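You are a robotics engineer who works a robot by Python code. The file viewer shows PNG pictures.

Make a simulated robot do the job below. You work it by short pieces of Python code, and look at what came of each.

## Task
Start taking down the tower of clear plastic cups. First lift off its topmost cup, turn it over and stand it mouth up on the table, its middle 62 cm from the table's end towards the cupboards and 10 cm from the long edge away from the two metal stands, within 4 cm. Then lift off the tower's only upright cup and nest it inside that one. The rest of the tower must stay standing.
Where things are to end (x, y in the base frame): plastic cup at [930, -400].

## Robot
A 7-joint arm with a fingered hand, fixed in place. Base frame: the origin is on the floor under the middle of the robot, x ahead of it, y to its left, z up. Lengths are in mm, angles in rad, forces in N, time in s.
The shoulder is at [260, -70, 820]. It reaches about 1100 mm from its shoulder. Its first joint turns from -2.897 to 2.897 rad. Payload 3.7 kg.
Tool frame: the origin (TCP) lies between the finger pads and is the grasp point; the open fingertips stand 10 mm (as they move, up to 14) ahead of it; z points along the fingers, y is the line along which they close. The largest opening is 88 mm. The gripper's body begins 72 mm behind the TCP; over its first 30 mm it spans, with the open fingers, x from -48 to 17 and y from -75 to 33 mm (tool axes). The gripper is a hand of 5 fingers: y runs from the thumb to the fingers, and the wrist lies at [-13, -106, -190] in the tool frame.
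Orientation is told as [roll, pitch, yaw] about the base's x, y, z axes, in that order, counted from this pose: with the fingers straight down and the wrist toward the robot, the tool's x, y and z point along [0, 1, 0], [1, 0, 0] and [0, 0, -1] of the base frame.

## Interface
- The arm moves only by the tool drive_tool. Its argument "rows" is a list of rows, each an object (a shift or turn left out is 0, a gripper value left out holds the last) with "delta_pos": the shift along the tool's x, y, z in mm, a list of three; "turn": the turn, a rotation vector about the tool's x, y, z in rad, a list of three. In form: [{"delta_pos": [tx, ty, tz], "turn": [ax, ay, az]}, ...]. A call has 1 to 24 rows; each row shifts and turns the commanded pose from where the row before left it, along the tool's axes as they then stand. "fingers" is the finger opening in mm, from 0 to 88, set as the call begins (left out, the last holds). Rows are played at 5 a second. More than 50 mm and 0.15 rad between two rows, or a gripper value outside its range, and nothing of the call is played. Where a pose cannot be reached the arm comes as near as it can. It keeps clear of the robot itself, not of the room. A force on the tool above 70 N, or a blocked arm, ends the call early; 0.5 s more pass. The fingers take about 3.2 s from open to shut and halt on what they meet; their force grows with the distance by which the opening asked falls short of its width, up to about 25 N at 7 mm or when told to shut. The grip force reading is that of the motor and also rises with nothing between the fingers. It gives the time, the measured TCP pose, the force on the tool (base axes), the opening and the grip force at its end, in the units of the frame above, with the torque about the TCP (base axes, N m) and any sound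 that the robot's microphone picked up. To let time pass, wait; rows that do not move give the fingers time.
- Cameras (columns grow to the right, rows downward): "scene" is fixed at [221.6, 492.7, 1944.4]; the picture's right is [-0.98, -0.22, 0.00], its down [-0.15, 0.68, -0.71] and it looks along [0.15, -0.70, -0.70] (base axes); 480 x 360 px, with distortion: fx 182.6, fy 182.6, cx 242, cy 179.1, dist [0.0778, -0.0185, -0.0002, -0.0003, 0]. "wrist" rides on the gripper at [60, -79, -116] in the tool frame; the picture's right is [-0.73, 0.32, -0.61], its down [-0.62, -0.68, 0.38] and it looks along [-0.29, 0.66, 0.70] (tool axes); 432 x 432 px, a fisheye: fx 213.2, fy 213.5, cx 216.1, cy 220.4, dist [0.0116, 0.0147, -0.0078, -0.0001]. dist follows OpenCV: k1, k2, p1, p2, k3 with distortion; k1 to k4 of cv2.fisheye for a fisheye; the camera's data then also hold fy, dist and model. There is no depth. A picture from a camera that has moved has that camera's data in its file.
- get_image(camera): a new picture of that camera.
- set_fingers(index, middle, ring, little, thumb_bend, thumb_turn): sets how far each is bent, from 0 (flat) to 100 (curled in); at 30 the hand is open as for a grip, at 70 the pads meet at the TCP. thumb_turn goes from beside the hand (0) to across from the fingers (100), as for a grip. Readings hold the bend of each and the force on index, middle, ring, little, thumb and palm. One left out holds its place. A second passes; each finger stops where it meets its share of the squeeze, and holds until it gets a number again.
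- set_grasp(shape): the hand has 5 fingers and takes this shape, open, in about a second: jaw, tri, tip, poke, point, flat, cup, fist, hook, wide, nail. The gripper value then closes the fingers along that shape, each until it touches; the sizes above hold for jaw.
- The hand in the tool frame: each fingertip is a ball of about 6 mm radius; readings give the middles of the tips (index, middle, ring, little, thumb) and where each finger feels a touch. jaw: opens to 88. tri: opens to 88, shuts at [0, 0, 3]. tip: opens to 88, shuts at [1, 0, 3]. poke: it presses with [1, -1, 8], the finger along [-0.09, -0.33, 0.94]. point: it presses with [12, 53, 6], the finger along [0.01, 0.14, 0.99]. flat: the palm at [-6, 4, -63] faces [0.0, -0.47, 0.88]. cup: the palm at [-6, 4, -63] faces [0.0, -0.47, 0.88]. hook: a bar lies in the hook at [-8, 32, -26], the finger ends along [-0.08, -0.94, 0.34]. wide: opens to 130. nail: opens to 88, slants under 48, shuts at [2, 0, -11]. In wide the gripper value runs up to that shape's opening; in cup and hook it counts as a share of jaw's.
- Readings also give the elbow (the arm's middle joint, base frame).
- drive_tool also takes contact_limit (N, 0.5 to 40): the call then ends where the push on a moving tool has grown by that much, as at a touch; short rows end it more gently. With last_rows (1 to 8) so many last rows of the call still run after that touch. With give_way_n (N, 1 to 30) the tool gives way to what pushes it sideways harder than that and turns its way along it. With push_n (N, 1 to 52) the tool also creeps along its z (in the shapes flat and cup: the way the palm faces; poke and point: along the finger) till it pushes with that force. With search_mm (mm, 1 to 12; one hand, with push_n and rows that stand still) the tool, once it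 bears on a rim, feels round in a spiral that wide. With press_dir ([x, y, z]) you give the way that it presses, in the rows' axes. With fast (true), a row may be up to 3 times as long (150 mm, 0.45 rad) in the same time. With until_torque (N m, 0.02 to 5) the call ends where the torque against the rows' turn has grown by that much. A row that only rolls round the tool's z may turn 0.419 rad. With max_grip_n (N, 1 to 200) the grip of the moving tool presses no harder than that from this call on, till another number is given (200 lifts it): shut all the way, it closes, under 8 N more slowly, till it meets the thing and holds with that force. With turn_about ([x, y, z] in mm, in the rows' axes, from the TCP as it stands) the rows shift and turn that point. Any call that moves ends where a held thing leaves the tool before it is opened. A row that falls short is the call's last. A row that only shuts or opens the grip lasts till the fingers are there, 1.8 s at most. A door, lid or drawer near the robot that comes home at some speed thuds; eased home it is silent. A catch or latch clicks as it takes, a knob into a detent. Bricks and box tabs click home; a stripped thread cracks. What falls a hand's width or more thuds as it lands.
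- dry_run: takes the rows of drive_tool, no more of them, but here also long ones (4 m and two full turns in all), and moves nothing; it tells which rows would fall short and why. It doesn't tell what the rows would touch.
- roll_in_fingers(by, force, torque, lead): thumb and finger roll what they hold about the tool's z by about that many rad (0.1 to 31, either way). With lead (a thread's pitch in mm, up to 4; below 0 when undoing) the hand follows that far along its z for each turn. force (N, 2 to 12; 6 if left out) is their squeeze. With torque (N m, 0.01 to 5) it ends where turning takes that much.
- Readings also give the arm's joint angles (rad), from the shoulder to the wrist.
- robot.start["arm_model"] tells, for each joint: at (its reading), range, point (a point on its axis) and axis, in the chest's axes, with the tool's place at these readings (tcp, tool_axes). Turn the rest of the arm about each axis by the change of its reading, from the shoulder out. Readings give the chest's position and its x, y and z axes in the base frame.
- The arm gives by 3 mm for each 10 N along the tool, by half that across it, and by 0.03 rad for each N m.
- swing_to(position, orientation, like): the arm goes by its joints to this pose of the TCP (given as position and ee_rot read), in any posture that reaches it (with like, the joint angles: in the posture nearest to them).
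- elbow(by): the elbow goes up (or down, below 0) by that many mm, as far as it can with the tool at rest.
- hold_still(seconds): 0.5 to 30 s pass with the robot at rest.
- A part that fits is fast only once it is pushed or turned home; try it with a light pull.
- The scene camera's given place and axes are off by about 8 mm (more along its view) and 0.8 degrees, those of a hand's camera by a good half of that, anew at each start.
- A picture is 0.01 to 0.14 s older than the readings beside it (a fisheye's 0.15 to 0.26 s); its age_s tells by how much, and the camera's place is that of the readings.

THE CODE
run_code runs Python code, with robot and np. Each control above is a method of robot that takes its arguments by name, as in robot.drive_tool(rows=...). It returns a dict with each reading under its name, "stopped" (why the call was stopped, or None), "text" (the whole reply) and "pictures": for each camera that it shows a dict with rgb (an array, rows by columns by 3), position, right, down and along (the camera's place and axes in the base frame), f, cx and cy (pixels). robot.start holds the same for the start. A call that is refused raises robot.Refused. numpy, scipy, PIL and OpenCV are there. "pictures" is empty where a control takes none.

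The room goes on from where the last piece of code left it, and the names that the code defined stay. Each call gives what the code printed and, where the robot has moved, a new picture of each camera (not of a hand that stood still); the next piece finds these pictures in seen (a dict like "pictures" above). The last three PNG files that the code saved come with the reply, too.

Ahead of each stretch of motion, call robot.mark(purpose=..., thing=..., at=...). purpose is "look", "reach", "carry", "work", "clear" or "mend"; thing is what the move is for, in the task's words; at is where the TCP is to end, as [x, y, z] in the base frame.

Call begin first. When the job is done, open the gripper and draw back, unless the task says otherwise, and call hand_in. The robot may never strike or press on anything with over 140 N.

Request:
begin()

```text
The code runs in /workdir/runs/start0.
time: 0.0
position: [984.3, -216.7, 1074.4]
ee_rot: [0.001, 0.001, 0.0]
ft_force: [-0.2, 0.6, 0.5]
moment: [-0.03, 0.0, 0.01]
opening: 87.8
grasp_force: 0.1
shape: jaw
bend: [30.0, 30.0, 30.0, 30.0, 30.0, 97.0]
finger forces: [0.0, 0.1, 0.0, 0.0, 0.1, 0.0]
fingertips: [[4.7, 49.0, 1.5], [-9.7, 50.0, 2.3], [-23.0, 49.9, -0.5], [-36.1, 48.1, -15.8], [-0.4, -50.1, 0.3]]
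joint angles: [0.246, 0.407, -0.005, 1.185, 0.19, 0.929, -0.316]
elbow: [475.4, -124.2, 1231.7]
chest position: [261.3, -0.9, 820.1]
chest axes: [[1.0, 0.0, -0.0012], [0.0, 1.0, 0.0006], [0.0012, -0.0006, 1.0]]
at 0 s; pictures: scene, wrist
```

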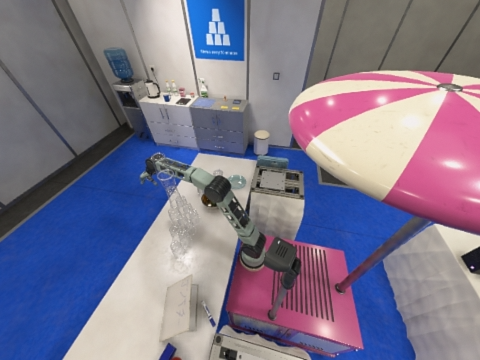

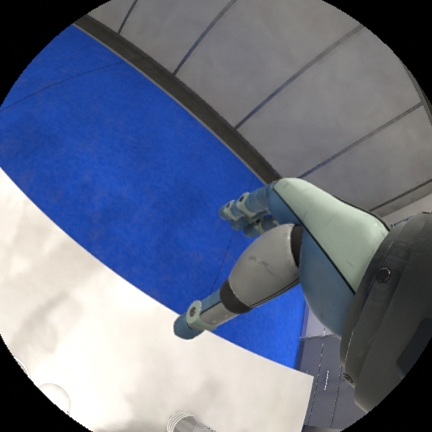

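```python
import cv2, json
from PIL import Image
S=robot.start
print(S.keys())
for k,v in S.items():
    if k not in('pictures','text'): print(k,v)
for c,p in S['pictures'].items():
    print(c,{k:v for k,v in p.items() if k!='rgb'})
im=S['pictures']['scene']['rgb']
Image.fromarray(im).resize((1440,1080),Image.LANCZOS).save('s0.png')
Image.fromarray(im[140:290,120:270]).resize((1200,1200),Image.BICUBIC).save('s0c.png')
Image.fromarray(S['pictures']['wrist']['rgb']).resize((1296,1296),Image.BICUBIC).save('w0.png')
```

```text
dict_keys(['stopped', 'text', 'time', 'position', 'ee_rot', 'ft_force', 'moment', 'opening', 'grasp_force', 'shape', 'bend', 'finger forces', 'fingertips', 'joint angles', 'elbow', 'chest position', 'chest axes', 'pictures', 'arm_model'])
stopped None
time 0.0
position [984.3, -216.7, 1074.4]
ee_rot [0.001, 0.001, 0.0]
ft_force [-0.2, 0.6, 0.5]
moment [-0.03, 0.0, 0.01]
opening 87.8
grasp_force 0.1
shape jaw
bend [30.0, 30.0, 30.0, 30.0, 30.0, 97.0]
finger forces [0.0, 0.1, 0.0, 0.0, 0.1, 0.0]
fingertips [[4.7, 49.0, 1.5], [-9.7, 50.0, 2.3], [-23.0, 49.9, -0.5], [-36.1, 48.1, -15.8], [-0.4, -50.1, 0.3]]
joint angles [0.246, 0.407, -0.005, 1.185, 0.19, 0.929, -0.316]
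elbow [475.4, -124.2, 1231.7]
chest position [261.3, -0.9, 820.1]
chest axes [[1.0, 0.0, -0.0012], [0.0, 1.0, 0.0006], [0.0012, -0.0006, 1.0]]
arm_model {'at': [0.24679, 0.40596, -0.00454, 1.18543, 0.18972, 0.92799, -0.31556], 'range': [[-2.86234, 2.86234], [-1.46608, 2.05949], [-2.56563, 2.56563], [0.03491, 2.56563], [-2.86234, 2.86234], [-2.00713, 2.00713], [-3.00197, 3.00197]], 'point': [[-0.8, -69.6, -159.3], [-1.0, -69.5, 0.7], [52.4, -82.9, 129.3], [214.3, -123.9, 413.0], [343.3, -156.8, 452.3], [615.7, -226.7, 446.9], [657.9, -226.7, 391.0]], 'axis': [[0.0012, -0.0006, -1.0], [0.2443, 0.9697, -0.0003], [0.3818, -0.0959, 0.9192], [0.2484, 0.9687, -0.0021], [0.9685, -0.2483, -0.0192], [0.2475, 0.9508, 0.1865], [0.603, -0.0004, -0.7978]], 'slides': [False, False, False, False, False, False, False], 'tcp': [721.9, -214.2, 257.2], 'tool_axes': [[0.0, 1.0, -0.0006], [1.0, 0.0, 0.0015], [0.0015, -0.0006, -1.0]]}
scene {'position': array([ 221.6,  492.7, 1944.4]), 'right': array([-0.9762, -0.2168,  0.    ]), 'down': array([-0.1519,  0.6838, -0.7137]), 'along': array([ 0.1547, -0.6967, -0.7005]), 'f': 182.6, 'cx': 242.0, 'cy': 179.1, 'fy': 182.6, 'dist': array([ 0.0778, -0.0185, -0.0002, -0.0003,  0.    ]), 'model': 'radial', 'age_s': 0.05}
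wrist {'position': array([ 907.7, -155.9, 1191.6]), 'right': array([ 0.3233, -0.7264,  0.6065]), 'down': array([-0.6821, -0.6231, -0.3826]), 'along': array([ 0.6559, -0.29  , -0.697 ]), 'f': 213.2, 'cx': 216.1, 'cy': 220.4, 'fy': 213.5, 'dist': array([ 0.0116,  0.0147, -0.0078, -0.0001]), 'model': 'fisheye', 'age_s': 0.223}
at 0 s; pictures: s0.png, s0c.png, w0.png
```

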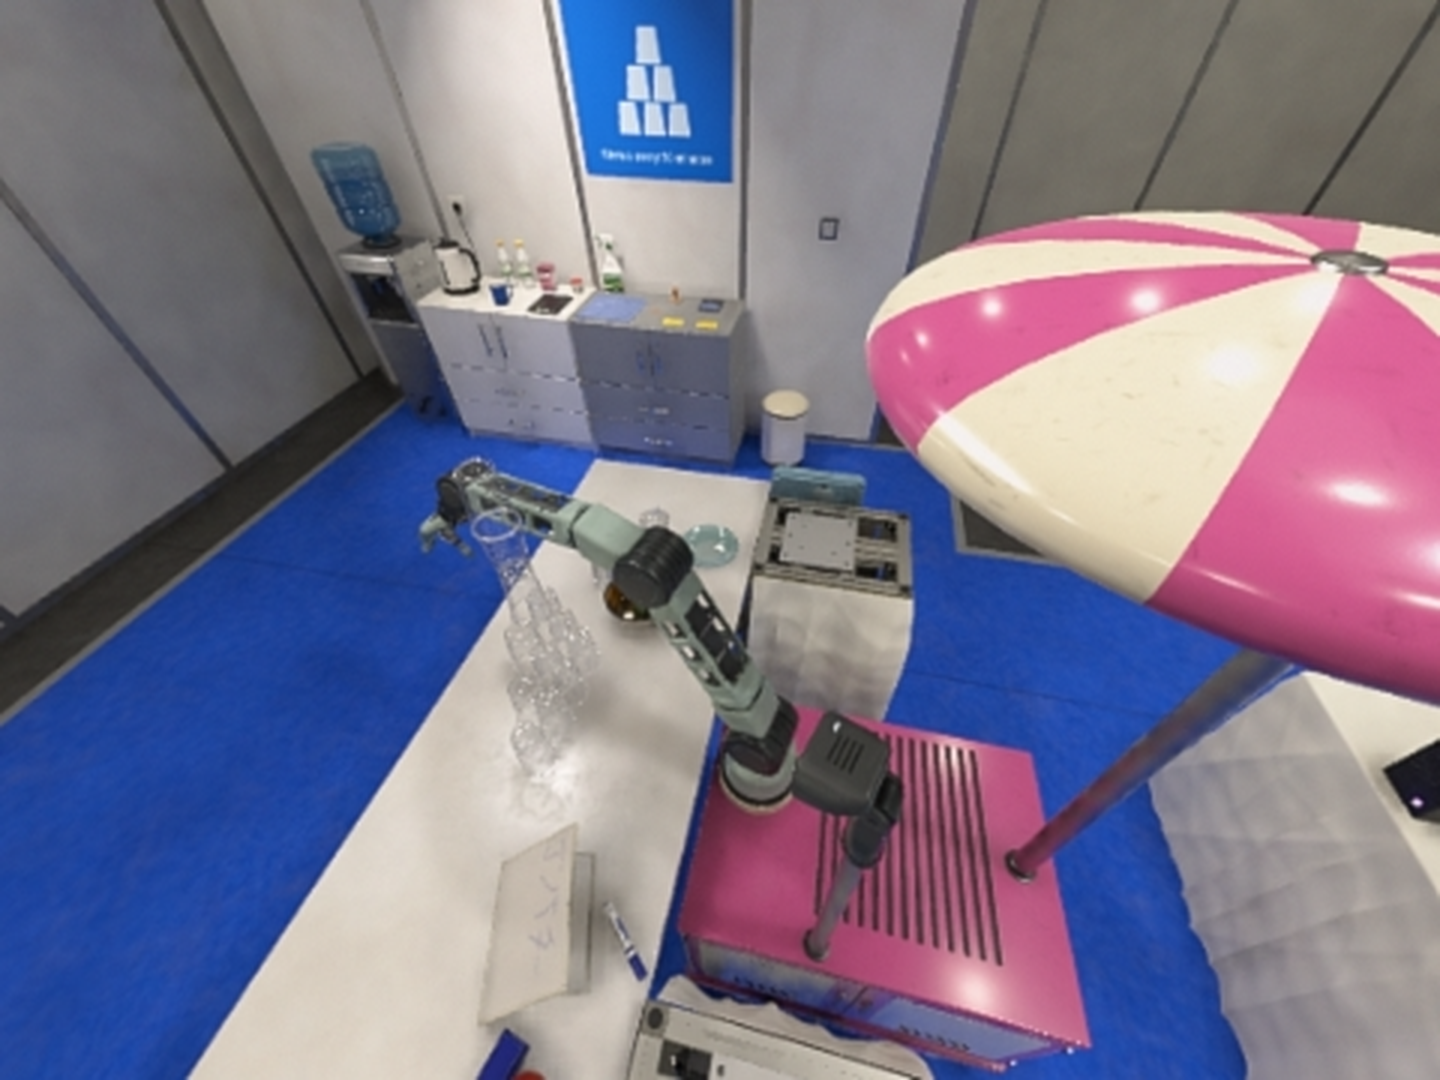

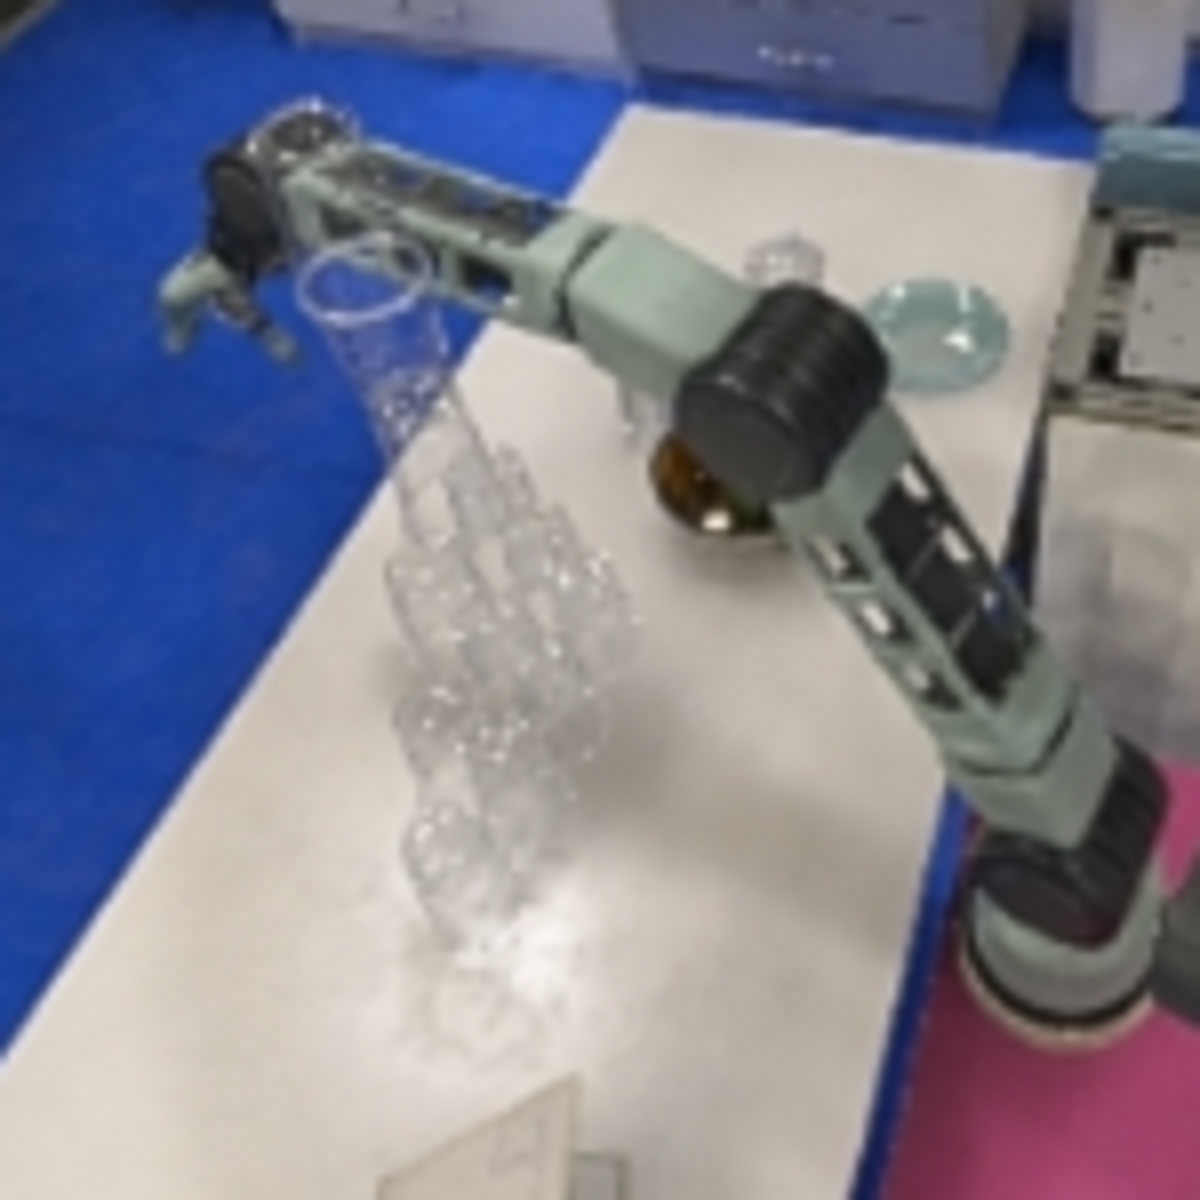

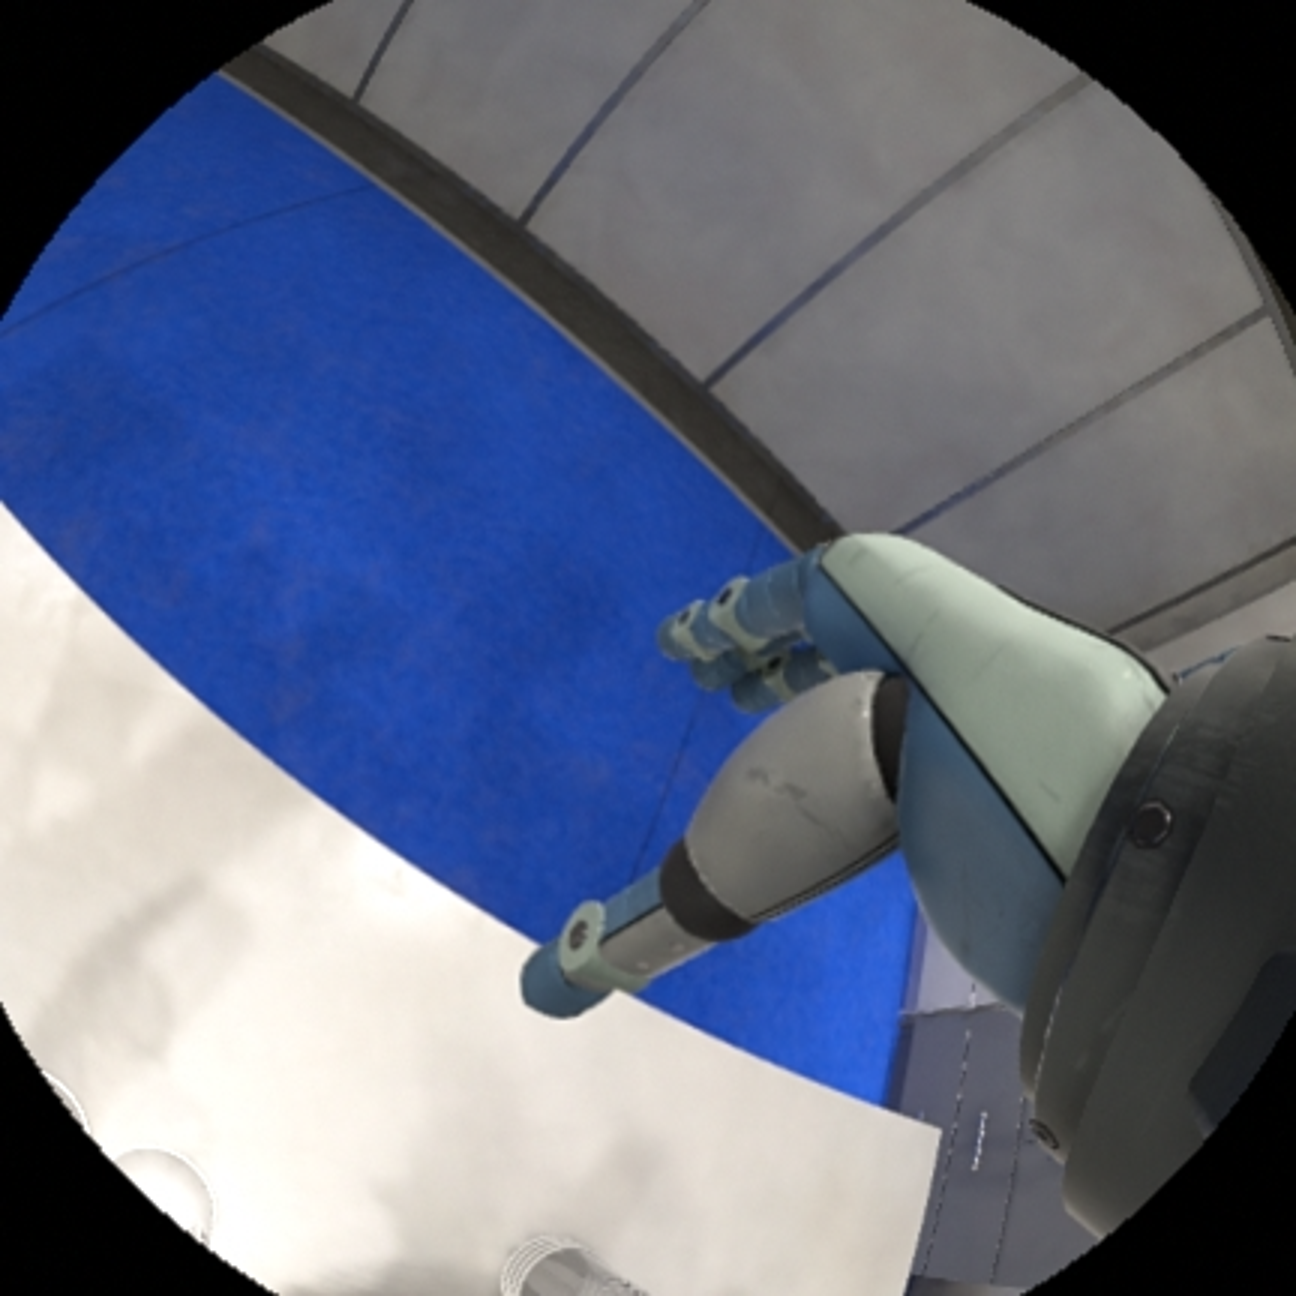

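```python
from scipy.spatial.transform import Rotation as Rot
def pic(cam):
    r=robot.get_image(camera=cam)
    return r['pictures'][cam] if 'pictures' in r else r
def avg(cam,n=8):
    ps=[pic(cam) for _ in range(n)]
    p=dict(ps[-1]); p['rgb']=np.mean([q['rgb'].astype(float) for q in ps],0)
    p['sd']=np.std([q['rgb'].astype(float) for q in ps],0).mean()
    return p
def K(p): return np.array([[p['f'],0,p['cx']],[0,p['fy'],p['cy']],[0,0,1.]])
def RC(p):
    M=np.array([p['right'],p['down'],p['along']]); u,s,vt=np.linalg.svd(M); return u@vt
def proj(p,P):
    P=np.atleast_2d(np.array(P,float)); X=(P-p['position'])@RC(p).T
    d=p['dist']
    if p['model']=='fisheye':
        r=np.hypot(X[:,0],X[:,1]); th=np.arctan2(r,X[:,2])
        td=th*(1+d[0]*th**2+d[1]*th**4+d[2]*th**6+d[3]*th**8)
        return np.c_[p['cx']+p['f']*td*X[:,0]/r,p['cy']+p['fy']*td*X[:,1]/r]
    return cv2.projectPoints(X,np.zeros(3),np.zeros(3),K(p),np.array(d))[0][:,0]
def ray(p,uv):
    uv=np.atleast_2d(np.array(uv,float)); d=p['dist']
    if p['model']=='fisheye':
        x=(uv[:,0]-p['cx'])/p['f']; y=(uv[:,1]-p['cy'])/p['fy']; td=np.hypot(x,y); th=td.copy()
        for _ in range(30): th=td/(1+d[0]*th**2+d[1]*th**4+d[2]*th**6+d[3]*th**8)
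        X=np.c_[np.sin(th)*x/td,np.sin(th)*y/td,np.cos(th)]
    else:
        q=cv2.undistortPointsIter(uv[:,None],K(p),np.array(d),None,None,(3,100,1e-9))[:,0]
        X=np.c_[q,np.ones(len(q))]; X/=np.linalg.norm(X,axis=1)[:,None]
    return X@RC(p)
def onz(p,uv,z):
    r=ray(p,uv); return p['position']+r*((z-p['position'][2])/r[:,2])[:,None]
def tri(obs):
    A=np.zeros((3,3));b=np.zeros(3)
    for p,uv in obs:
        r=ray(p,uv)[0]; M=np.eye(3)-np.outer(r,r); A+=M; b+=M@p['position']
    X=np.linalg.solve(A,b)
    return X,[np.round(proj(p,X)[0]-uv,1) for p,uv in obs]
def crop(p,box,sc,name,lines=(),gain=None,grid=10):
    x0,y0,x1,y1=box
    a=np.array(p['rgb'],float)[y0:y1,x0:x1]
    if gain is not None: a=(a-gain[0])/(gain[1]-gain[0])*255
    a=cv2.resize(a,None,fx=sc,fy=sc,interpolation=cv2.INTER_CUBIC)
    a=np.ascontiguousarray(np.clip(a,0,255).astype(np.uint8))
    for L in lines:
        col=(255,0,0)
        if isinstance(L,tuple): L,col=L
        q=(proj(p,L)-[x0,y0]+.5)*sc-.5
        if len(q)==1: cv2.circle(a,tuple(int(v) for v in q[0]),4,col,1)
        else: cv2.polylines(a,[np.round(q*16).astype(np.int32)],False,col,1,cv2.LINE_AA,4)
    if grid:
        for x in range((x0//grid+1)*grid,x1,grid):
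            X=int((x-x0+.5)*sc); cv2.line(a,(X,0),(X,8),(255,255,0),1); cv2.putText(a,str(x),(X-12,20),0,.4,(255,255,0),1)
        for y in range((y0//grid+1)*grid,y1,grid):
            Y=int((y-y0+.5)*sc); cv2.line(a,(0,Y),(8,Y),(255,255,0),1); cv2.putText(a,str(y),(10,Y+4),0,.4,(255,255,0),1)
    Image.fromarray(a).save(name)
s0=avg('scene',12); w0=avg('wrist',6)
print(s0['sd'],w0['sd'])
crop(s0,(135,140,215,220),14,'a.png')
crop(s0,(145,195,225,280),14,'b.png',gain=(110,255))
print(tri([(s0,(198.7,152.6)),(w0,(313,376))]))
```

```text
0.7166362059474145 3.5464618698298267
(array([1030.46642106, -988.78878539,  752.78131436]), [array([0.1, 0.2]), array([ 0.5, -0.2])])
at 0 s; pictures: a.png, b.png
```

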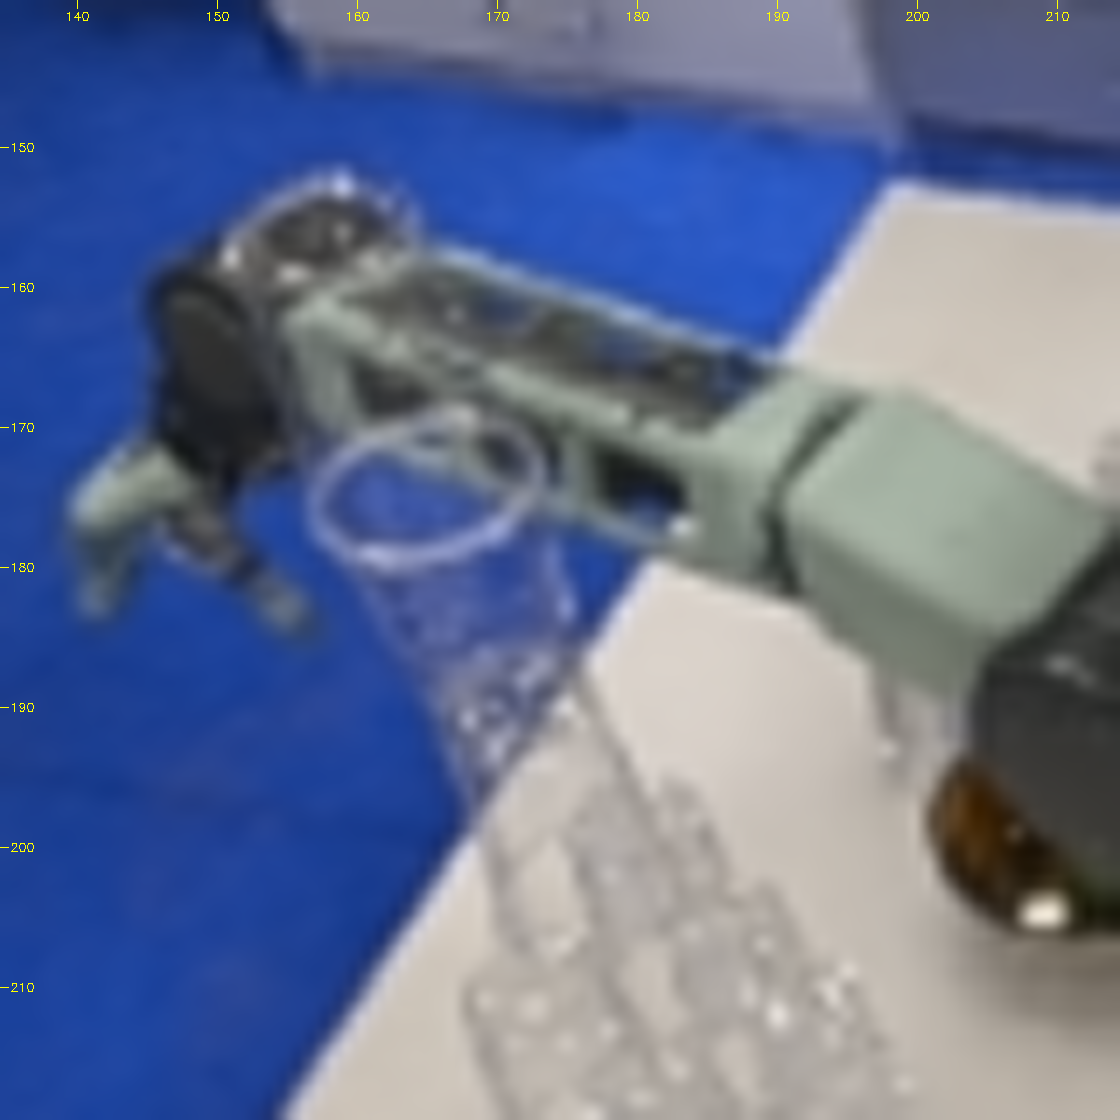

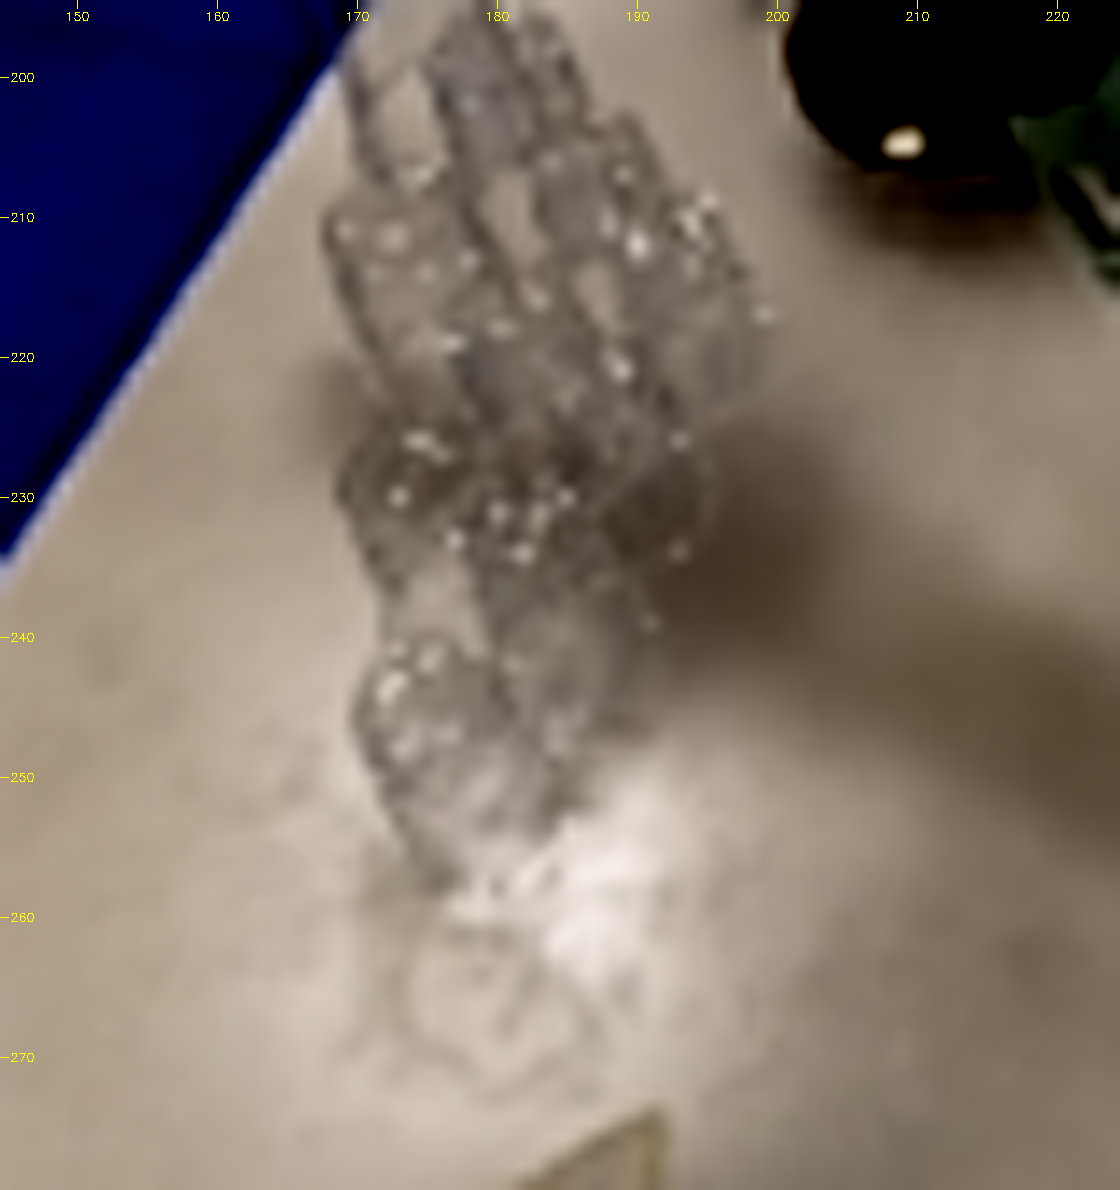

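```python
np.set_printoptions(suppress=True,precision=3,linewidth=150)
for z in (730,750):
    print(z, onz(s0,[(198.7,152.6),(256,160),(155,219),(63,359),(213,340),(180,266),(180,253),(185,243),(190,231),(194,220),(210,203),(218,175),(236,182),(200,193)],z).round())
    print(onz(w0,[(313,376),(1,167),(100,261),(250,352),(302,430),(52,402),(10,375),(185,425)],z).round())
for y in (0,50,100,150):
    r=ray(s0,[(157.3,156.5),(165,174.2),(171,189),(156.5,176),(173.5,172.5)])
    print(y,(s0['position']+r*((y-s0['position'][1])/r[:,1])[:,None]).round())
crop(w0,(0,330,240,432),6,'a.png',gain=(150,255))
```

```text
730 [[ 1048. -1020.   730.]
 [  408. -1030.   730.]
 [ 1044.  -146.   730.]
 [ 1032.   605.   730.]
 [  385.   410.   730.]
 [  701.   132.   730.]
 [  739.    57.   730.]
 [  738.   -14.   730.]
 [  743.  -105.   730.]
 [  752.  -198.   730.]
 [  689.  -379.   730.]
 [  729.  -720.   730.]
 [  536.  -665.   730.]
 [  812.  -465.   730.]]
[[ 1035. -1028.   730.]
 [ 1034.   182.   730.]
 [ 1034.  -148.   730.]
 [ 1032.  -622.   730.]
 [  800. -1042.   730.]
 [  725.  -207.   730.]
 [  724.  -115.   730.]
 [  785.  -497.   730.]]
750 [[ 1035.  -995.   750.]
 [  404. -1005.   750.]
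 [ 1031.  -135.   750.]
 [ 1019.   603.   750.]
 [  382.   412.   750.]
 [  693.   138.   750.]
 [  731.    64.   750.]
 [  729.    -5.   750.]
 [  734.   -95.   750.]
 [  743.  -186.   750.]
 [  681.  -365.   750.]
 [  721.  -700.   750.]
 [  531.  -646.   750.]
 [  802.  -450.   750.]]
[[ 1030.  -990.   750.]
 [ 1029.   167.   750.]
 [ 1028.  -148.   750.]
 [ 1027.  -601.   750.]
 [  805. -1004.   750.]
 [  732.  -205.   750.]
 [  732.  -117.   750.]
 [  790.  -482.   750.]]
0 [[ 669.    0. 1500.]
 [ 667.    0. 1407.]
 [ 667.   -0. 1313.]
 [ 713.    0. 1387.]
 [ 623.    0. 1425.]]
50 [[ 624.   50. 1545.]
 [ 622.   50. 1461.]
 [ 622.   50. 1377.]
 [ 663.   50. 1443.]
 [ 583.   50. 1478.]]
100 [[ 578.  100. 1591.]
 [ 577.  100. 1516.]
 [ 577.  100. 1441.]
 [ 614.  100. 1500.]
 [ 542.  100. 1531.]]
150 [[ 533.  150. 1636.]
 [ 532.  150. 1570.]
 [ 532.  150. 1505.]
 [ 564.  150. 1556.]
 [ 501.  150. 1583.]]
at 0 s; pictures: a.png
```

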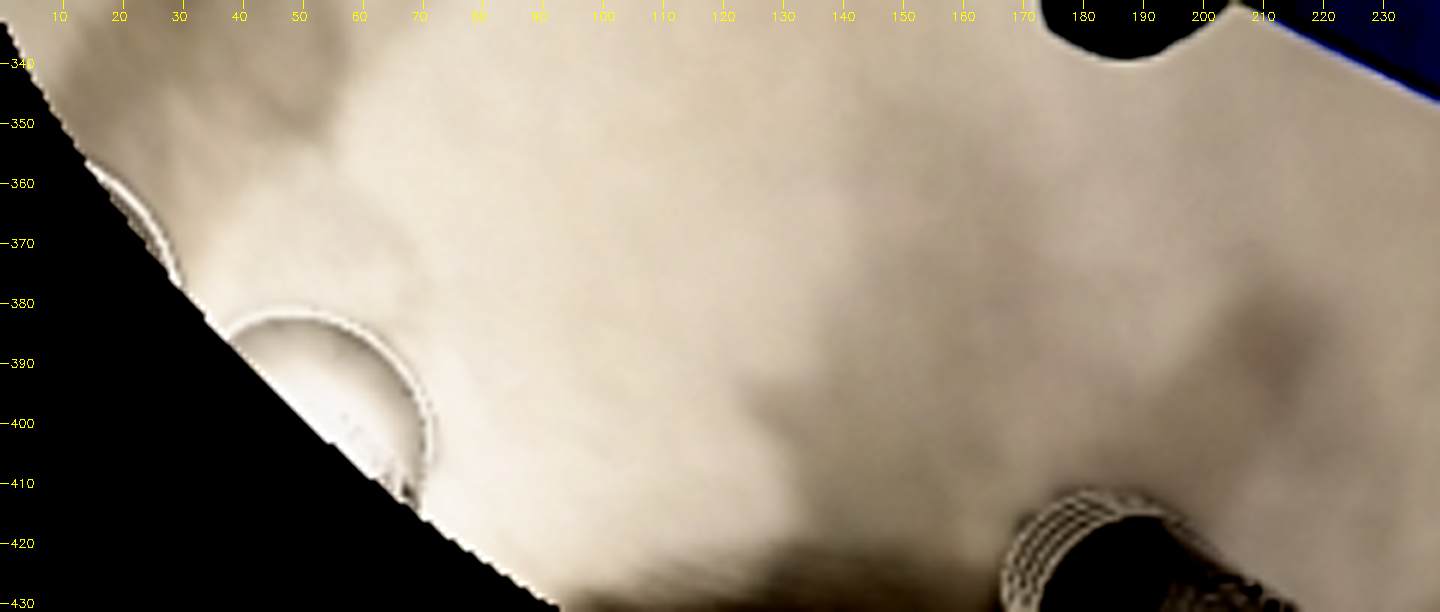

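```python
AM=S['arm_model']; CP=np.array(S['chest position']); CA=np.array(S['chest axes']).T
R0=np.array([[0,1,0],[1,0,0],[0,0,-1.]]).T
def Rof(r): return Rot.from_euler('xyz',r['ee_rot']).as_matrix()@R0
def eul(R): return Rot.from_matrix(R@R0.T).as_euler('xyz')
q_at=np.array(AM['at']); PT=np.array(AM['point']); AX=np.array(AM['axis']); AX/=np.linalg.norm(AX,axis=1)[:,None]; RNG=np.array(AM['range'])
def fk(q):
    R=np.eye(3); t=np.zeros(3); pts=[]; axs=[]
    for i in range(7):
        pts.append(R@PT[i]+t); axs.append(R@AX[i])
        Ri=Rot.from_rotvec(AX[i]*(q[i]-q_at[i])).as_matrix()
        t=t+R@(PT[i]-Ri@PT[i]); R=R@Ri
    p=R@np.array(AM['tcp'])+t; Rt=R@np.array(AM['tool_axes']).T
    return CA@p+CP, CA@Rt, np.array(pts)@CA.T+CP, np.array(axs)@CA.T
print(fk(S['joint angles']))
d=robot.dry_run(rows=[{'delta_pos':[-100,-100,-100],'turn':[0.3,0,0]}])
print(d)
# parasol
print(onz(s0,[(340,289)],600),onz(s0,[(252,262)],600),onz(s0,[(252,262)],560))
for z in (1500,1600,1700): print(z,onz(s0,[(449,87),(290,115),(305,152),(380,198),(300,95)],z).round())
```

```text
(array([ 983.72 , -214.919, 1075.662]), array([[-0.001,  1.   , -0.001],
       [ 1.   ,  0.001,  0.   ],
       [ 0.   , -0.001, -1.   ]]), array([[ 260.309,  -70.404,  660.759],
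       [ 260.301,  -70.4  ,  820.76 ],
       [ 313.995,  -83.868,  949.23 ],
       [ 476.549, -125.   , 1232.537],
       [ 605.634, -157.875, 1271.581],
       [ 878.049, -227.672, 1265.641],
       [ 920.096, -227.588, 1209.626]]), array([[ 0.   , -0.   , -1.   ],
       [ 0.244,  0.97 , -0.   ],
       [ 0.384, -0.096,  0.918],
       [ 0.248,  0.969, -0.002],
       [ 0.969, -0.248, -0.021],
       [ 0.247,  0.951,  0.187],
       [ 0.601,  0.001, -0.799]]))
{'stopped': None, 'text': 'every row is in reach\nfingertips at the last pose, as now bent (base frame): [[930.0, -310.0, 1159.0], [930.0, -324.0, 1158.0], [931.0, -338.0, 1161.0], [934.0, -351.0, 1176.0], [835.0, -315.0, 1189.0]]', 'every row is in reach': '', 'fingertips at the last pose, as now bent (base frame)': [[930.0, -310.0, 1159.0], [930.0, -324.0, 1158.0], [931.0, -338.0, 1161.0], [934.0, -351.0, 1176.0], [835.0, -315.0, 1189.0]], 'pictures': {}}
[[-306.369   -5.483  600.   ]] [[266.451 -37.896 600.   ]] [[267.786 -53.682 560.   ]]
1500 [[ -763. -1030.  1500.]
 [  177.  -477.  1500.]
 [  105.  -157.  1500.]
 [ -108.    40.  1500.]
 [  127.  -765.  1500.]]
1600 [[-542. -687. 1600.]
 [ 187. -259. 1600.]
 [ 131.  -11. 1600.]
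 [ -34.  142. 1600.]
 [ 148. -482. 1600.]]
1700 [[-320. -344. 1700.]
 [ 197.  -41. 1700.]
 [ 157.  135. 1700.]
 [  40.  244. 1700.]
 [ 170. -199. 1700.]]
at 0 s; pictures: scene, wrist
```

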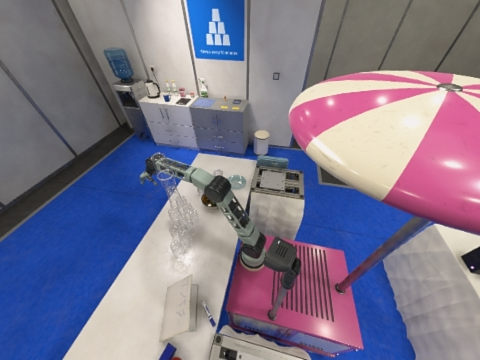

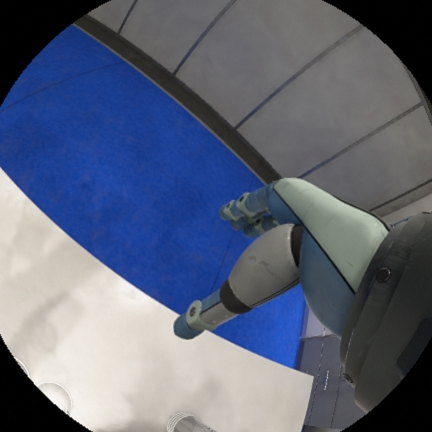

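```python
def circ(c,r,n=48,ax=(0,0,1)):
    ax=np.array(ax,float); ax/=np.linalg.norm(ax); u=np.cross(ax,[1,0.01,0.02]); u/=np.linalg.norm(u); v=np.cross(ax,u)
    t=np.linspace(0,2*np.pi,n+1); return np.array(c)+r*(np.outer(np.cos(t),u)+np.outer(np.sin(t),v))
def tower(cx,cy,zt,h,sp,rr,rb):
    cups=[]
    for l in range(4):
        for k in range(4-l): cups.append((cx,cy+(k-(3-l)/2)*sp,zt+l*h,zt+(l+1)*h,rr,rb))
    cups.append((cx,cy,zt+4*h,zt+5*h,rb,rr)); cups.append((cx,cy,zt+5*h,zt+6*h,rr,rb))
    return cups
def tlines(cups):
    L=[]
    for x,y,z0,z1,r0,r1 in cups: L+= [(circ((x,y,z0),r0),(255,0,0)),(circ((x,y,z1),r1),(0,200,0))]
    return L
T0=tower(733,-72,735,118,88,40,28)
crop(s0,(135,140,225,280),9,'a.png',lines=tlines(T0)+[(fk(S['joint angles'])[2],(255,255,0))]+[(np.array([S['position']+Rof(S)@np.array(f)]),(255,0,255)) for f in S['fingertips']])
crop(w0,(0,0,432,432),3,'b.png',lines=tlines(T0[:4])+[(np.array([S['position']+Rof(S)@np.array(f)]),(255,0,255)) for f in S['fingertips']],grid=20)
```

```text
at 0 s; pictures: a.png, b.png
```

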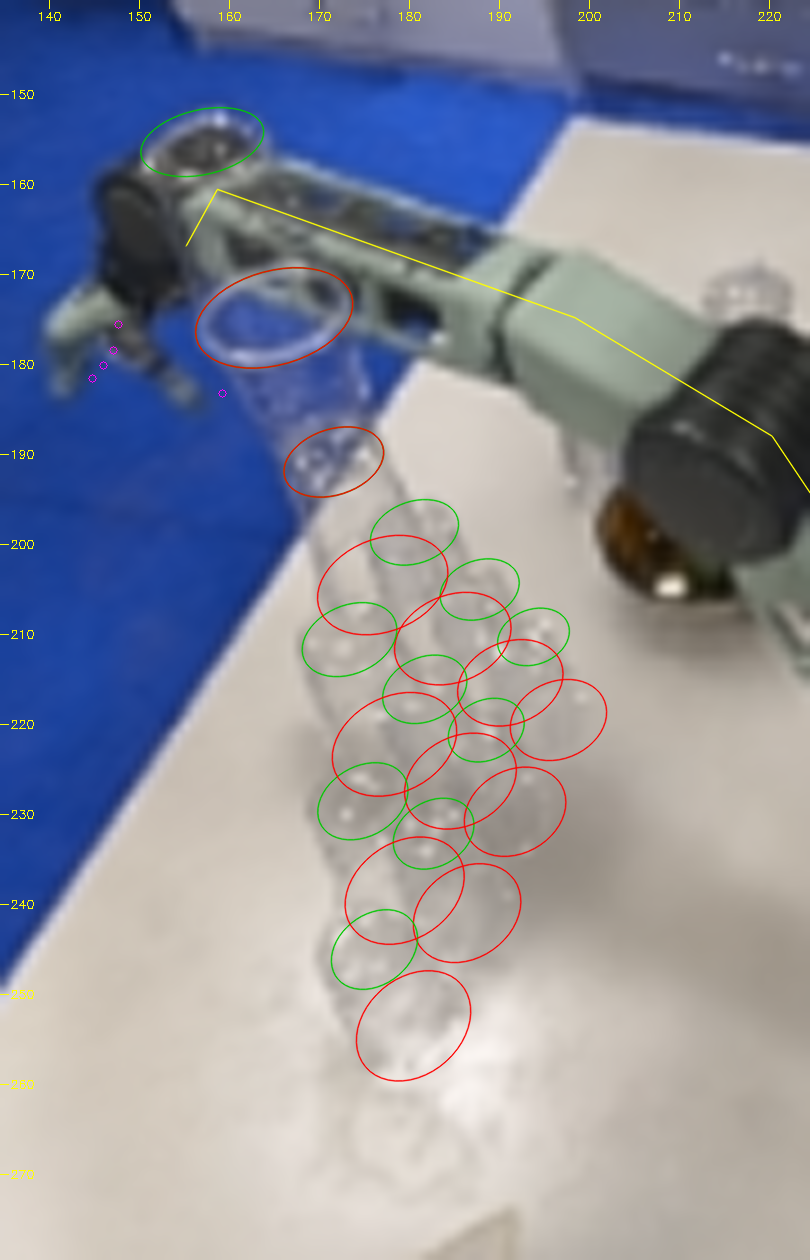

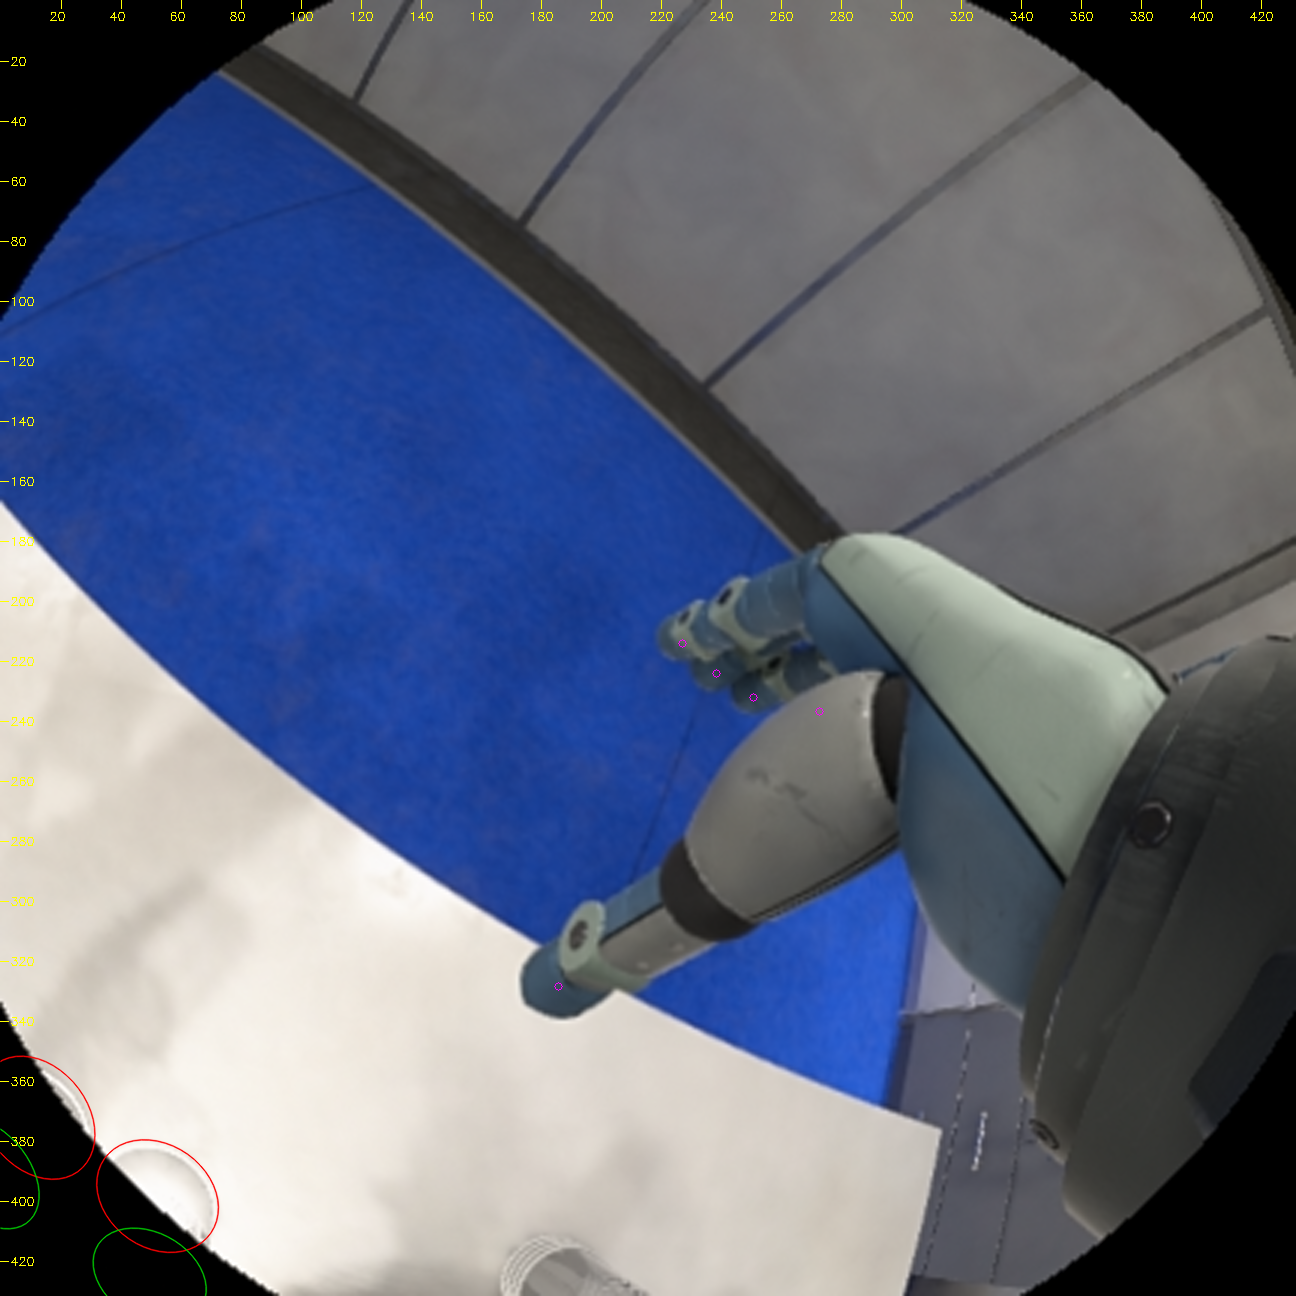

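```python
from scipy.interpolate import CubicSpline, PchipInterpolator
from scipy.spatial.transform import RotationSpline, Slerp
from scipy.optimize import least_squares
def side(phi,el,up):
    f,e=np.radians([phi,el]); z=np.array([np.cos(e)*np.cos(f),np.cos(e)*np.sin(f),np.sin(e)])
    y=np.array([np.sin(f),-np.cos(f),0])*(1 if up else -1); return np.c_[np.cross(y,z),y,z]
def ik(p,R,q,null=0.0):
    q=np.array(q,float)
    for it in range(60):
        pp,RR,pts,axs=fk(q)
        e=np.r_[(p-pp)/1000,0.3*Rot.from_matrix(R@RR.T).as_rotvec()]
        J=np.r_[np.cross(axs,pp-pts).T/1000,0.3*axs.T]
        Ji=J.T@np.linalg.inv(J@J.T+1e-5*np.eye(6)); dq=Ji@e
        if null and it<30:
            g=np.zeros(7); g[2]=-q[2]*null; dq+=(np.eye(7)-Ji@J)@g
        q=np.clip(q+np.clip(dq,-.2,.2),RNG[:,0],RNG[:,1])
        if np.abs(dq).max()<1e-5: break
    return q,np.linalg.norm(e)*1000
HS=[((5,60,-5),10),((-23,60,-5),10),((-36,55,-20),10),((0,-62,-5),10),((0,-45,-55),20),((0,35,-55),20),((-30,35,-55),20),((-14,-10,-85),38),((-14,-40,-115),42),((-13,-64,-135),45),((60,-79,-116),28),((-13,-106,-190),62)]
def body(q):
    p,R,pts,axs=fk(q); B=[(p+R@np.array(c),r) for c,r in HS]
    for a,b,r in((1,3,55),(3,4,58),(4,5,48)):
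        for t in np.linspace(0,1,8): B.append((pts[a]*(1-t)+pts[b]*t,r))
    return B
def dcup(c,cup):
    x,y,z0,z1,r0,r1=cup; t=np.linspace(0,1,13); rho=np.hypot(c[0]-x,c[1]-y)
    return np.min(np.hypot(np.maximum(rho-(r0+(r1-r0)*t),0),c[2]-(z0+(z1-z0)*t)))
def clear(q,obs):
    return min((round(dcup(c,o)-r),i,j) for i,(c,r) in enumerate(body(q)) for j,o in enumerate(obs))
def path(wps,v=42,w=0.13,ease=(1,1),n=None):
    P=np.array([a for a,b in wps],float); Rs=Rot.from_matrix([b for a,b in wps])
    d=np.maximum(np.linalg.norm(np.diff(P,axis=0),axis=1)/v,(Rs[:-1].inv()*Rs[1:]).magnitude()/w)+1e-6
    s=np.r_[0,np.cumsum(d)]; cs=CubicSpline(s,P,bc_type='natural'); rs=RotationSpline(s,Rs) if len(P)>2 else Slerp(s,Rs)
    u=np.linspace(0,s[-1],400); Pu=cs(u); Ru=rs(u)
    L=np.r_[0,np.cumsum(np.maximum(np.linalg.norm(np.diff(Pu,axis=0),axis=1)/v,(Ru[:-1].inv()*Ru[1:]).magnitude()/w)+1e-9)]
    def prof(n):
        k=np.arange(n)+.5; return np.minimum(1,np.minimum(k/2.5 if ease[0] else 1,(n-k)/2.5 if ease[1] else 1))*np.ones(n)
    if n is None:
        n=1
        while prof(n).sum()<L[-1]: n+=1
    f=np.cumsum(prof(n)); f/=f[-1]; uu=np.clip(np.interp(f*L[-1],L,u),0,s[-1])
    return [(P[0],Rs[0].as_matrix())]+[(cs(x),rs(x).as_matrix()) for x in uu]
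def rows_of(pa):
    return [{'delta_pos':(R.T@(p2-p)).tolist(),'turn':Rot.from_matrix(R.T@R2).as_rotvec().tolist()} for (p,R),(p2,R2) in zip(pa[:-1],pa[1:])]
def sim(pa,q,obs,null=0,step=1):
    for i,(p,R) in enumerate(pa):
        q,e=ik(p,R,q,null)
        if i%step==0 or i==len(pa)-1: print(i,p.round(),q.round(2),round(e,1),'elb',fk(q)[2][3].round(),'wr',fk(q)[2][5].round(),clear(q,obs))
    return q
def cur(r): return (np.array(r['position'],float),Rof(r))
T0=tower(725,-72,735,117,88,39,28)
OTH=[(785,-495,735,885,40,28),(685,-375,735,830,80,80),(725,-700,735,870,45,45)]
last=S
Rg=side(10,22,False); G=np.array([725,-72,1365.])
pre=G-np.array([np.cos(.175),np.sin(.175),0])*115-[0,0,10]
sl=Slerp([0,1],Rot.from_matrix([Rof(S),Rg]))
W=[cur(S),((860,-295,1190),sl(.35).as_matrix()),((700,-275,1295),sl(.72).as_matrix()),((625,-180,1340),sl(.92).as_matrix()),(pre,Rg)]
pa=path(W); print(len(pa))
qq=sim(pa,S['joint angles'],T0+OTH)
qq=sim(pa,S['joint angles'],T0+OTH,null=.5,step=2)
print(robot.dry_run(rows=rows_of(pa))['text'])
```

```text
23
0 [ 984. -217. 1074.] [ 0.25  0.41 -0.    1.18  0.19  0.93 -0.32] 0.0 elb [ 477. -126. 1232.] wr [ 879. -230. 1264.] (32, 30, 10)
1 [ 981. -220. 1078.] [ 0.26  0.39 -0.    1.2   0.2   0.91 -0.34] 0.0 elb [ 471. -126. 1235.] wr [ 872. -231. 1266.] (35, 30, 10)
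2 [ 970. -228. 1089.] [ 0.28  0.35  0.01  1.26  0.21  0.85 -0.42] 0.0 elb [ 452. -125. 1245.] wr [ 852. -235. 1272.] (41, 31, 10)
3 [ 952. -242. 1107.] [ 0.33  0.28  0.05  1.34  0.25  0.75 -0.56] 0.0 elb [ 421. -124. 1257.] wr [ 819. -243. 1279.] (55, 31, 10)
4 [ 934. -255. 1124.] [ 0.4   0.22  0.09  1.41  0.33  0.67 -0.74] 0.0 elb [ 392. -123. 1267.] wr [ 786. -253. 1284.] (68, 32, 10)
5 [ 916. -267. 1142.] [ 0.49  0.16  0.13  1.48  0.46  0.6  -0.96] 0.0 elb [ 364. -119. 1275.] wr [ 754. -263. 1288.] (85, 33, 10)
6 [ 896. -279. 1159.] [ 0.58  0.11  0.18  1.54  0.64  0.55 -1.23] 0.0 elb [ 340. -113. 1280.] wr [ 723. -274. 1291.] (96, 10, 10)
7 [ 877. -288. 1176.] [ 0.66  0.05  0.21  1.6   0.87  0.55 -1.53] 0.0 elb [ 318. -104. 1284.] wr [ 692. -285. 1292.] (105, 10, 10)
8 [ 856. -296. 1193.] [ 0.72  0.01  0.21  1.65  1.1   0.58 -1.83] 0.0 elb [ 299.  -93. 1287.] wr [ 662. -297. 1292.] (120, 10, 10)
9 [ 834. -302. 1210.] [ 0.76 -0.04  0.18  1.7   1.3   0.65 -2.1 ] 0.0 elb [ 283.  -82. 1288.] wr [ 632. -307. 1292.] (136, 10, 10)
10 [ 811. -305. 1226.] [ 0.78 -0.07  0.14  1.74  1.45  0.75 -2.31] 0.0 elb [ 269.  -71. 1289.] wr [ 604. -317. 1290.] (148, 5, 10)
11 [ 788. -305. 1241.] [ 0.79 -0.11  0.1   1.78  1.55  0.85 -2.49] 0.0 elb [ 256.  -60. 1289.] wr [ 577. -325. 1289.] (138, 5, 10)
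12 [ 765. -302. 1256.] [ 0.81 -0.14  0.06  1.82  1.63  0.96 -2.63] 0.0 elb [ 245.  -51. 1288.] wr [ 551. -332. 1287.] (130, 5, 10)
13 [ 741. -296. 1271.] [ 0.82 -0.17  0.03  1.85  1.69  1.07 -2.76] 0.0 elb [ 235.  -41. 1287.] wr [ 528. -336. 1286.] (123, 5, 10)
14 [ 718. -285. 1285.] [ 0.82 -0.2  -0.01  1.88  1.73  1.18 -2.87] 0.0 elb [ 225.  -33. 1286.] wr [ 507. -338. 1284.] (110, 0, 10)
15 [ 695. -272. 1298.] [ 0.82 -0.23 -0.03  1.9   1.77  1.29 -2.96] 0.0 elb [ 215.  -24. 1284.] wr [ 488. -337. 1284.] (95, 0, 10)
16 [ 673. -254. 1310.] [ 0.93 -0.26  0.03  1.93  1.81  1.42 -3.  ] 13.7 elb [ 214.   -7. 1282.] wr [ 472. -333. 1284.] (84, 0, 10)
17 [ 653. -232. 1322.] [ 1.29 -0.3   0.27  1.95  1.9   1.63 -3.  ] 28.2 elb [ 243.   30. 1278.] wr [ 459. -325. 1285.] (77, 0, 10)
18 [ 634. -202. 1334.] [ 1.92 -0.47  0.63  1.97  2.14  2.   -3.  ] 6.1 elb [ 346.   92. 1252.] wr [ 450. -309. 1287.] (73, 0, 10)
19 [ 621. -165. 1343.] [ 1.86 -0.52  0.58  2.    2.19  2.01 -3.  ] 24.1 elb [ 340.  115. 1243.] wr [ 446. -284. 1290.] (67, 0, 11)
20 [ 615. -125. 1350.] [ 1.8  -0.57  0.55  2.02  2.24  2.01 -3.  ] 35.5 elb [ 333.  141. 1232.] wr [ 448. -253. 1292.] (66, 0, 11)
21 [ 612. -100. 1354.] [ 1.78 -0.61  0.54  2.03  2.27  2.01 -3.  ] 40.5 elb [ 330.  157. 1224.] wr [ 451. -234. 1294.] (68, 0, 11)
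22 [ 612.  -92. 1355.] [ 1.77 -0.62  0.54  2.04  2.28  2.01 -3.  ] 42.2 elb [ 330.  162. 1221.] wr [ 452. -228. 1295.] (70, 0, 11)
0 [ 984. -217. 1074.] [ 0.25  0.41 -0.    1.18  0.19  0.93 -0.32] 0.0 elb [ 477. -126. 1232.] wr [ 879. -230. 1264.] (33, 30, 10)
2 [ 970. -228. 1089.] [ 0.27  0.35  0.    1.26  0.22  0.85 -0.42] 0.0 elb [ 452. -124. 1245.] wr [ 852. -235. 1272.] (40, 31, 10)
4 [ 934. -255. 1124.] [ 0.33  0.22  0.    1.41  0.37  0.67 -0.77] 0.0 elb [ 394. -117. 1267.] wr [ 786. -253. 1284.] (66, 32, 10)
6 [ 896. -279. 1159.] [ 0.41  0.1   0.    1.54  0.69  0.57 -1.26] 0.0 elb [ 342. -107. 1280.] wr [ 723. -274. 1291.] (96, 10, 10)
8 [ 856. -296. 1193.] [ 0.51  0.01 -0.    1.65  1.11  0.59 -1.84] 0.0 elb [ 300.  -93. 1287.] wr [ 662. -297. 1292.] (120, 10, 10)
10 [ 811. -305. 1226.] [ 0.62 -0.07 -0.    1.74  1.43  0.73 -2.31] 0.0 elb [ 266.  -75. 1289.] wr [ 604. -317. 1290.] (148, 5, 10)
12 [ 765. -302. 1256.] [ 0.73 -0.14 -0.    1.82  1.63  0.95 -2.63] 0.0 elb [ 242.  -54. 1288.] wr [ 551. -332. 1287.] (130, 5, 10)
14 [ 718. -285. 1285.] [ 0.83 -0.2  -0.    1.88  1.73  1.19 -2.87] 0.0 elb [ 225.  -32. 1286.] wr [ 507. -338. 1284.] (110, 0, 10)
16 [ 673. -254. 1310.] [ 0.96 -0.26  0.05  1.93  1.81  1.43 -3.  ] 13.1 elb [ 217.   -5. 1282.] wr [ 472. -333. 1284.] (84, 0, 10)
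18 [ 634. -202. 1334.] [ 1.38 -0.36  0.33  1.97  1.95  1.76 -3.  ] 45.2 elb [ 250.   55. 1272.] wr [ 450. -309. 1287.] (74, 0, 11)
20 [ 615. -125. 1350.] [ 1.8  -0.57  0.55  2.02  2.23  2.01 -3.  ] 35.3 elb [ 332.  141. 1232.] wr [ 448. -253. 1293.] (66, 0, 11)
22 [ 612.  -92. 1355.] [ 1.77 -0.62  0.54  2.04  2.28  2.01 -3.  ] 42.2 elb [ 330.  162. 1221.] wr [ 452. -228. 1295.] (70, 0, 11)
every row is in reach
fingertips at the last pose, as now bent (base frame): [[606.0, -40.0, 1351.0], [602.0, -40.0, 1365.0], [594.0, -42.0, 1377.0], [575.0, -47.0, 1383.0], [621.0, -138.0, 1356.0]]
at 0 s; pictures: scene, wrist
```

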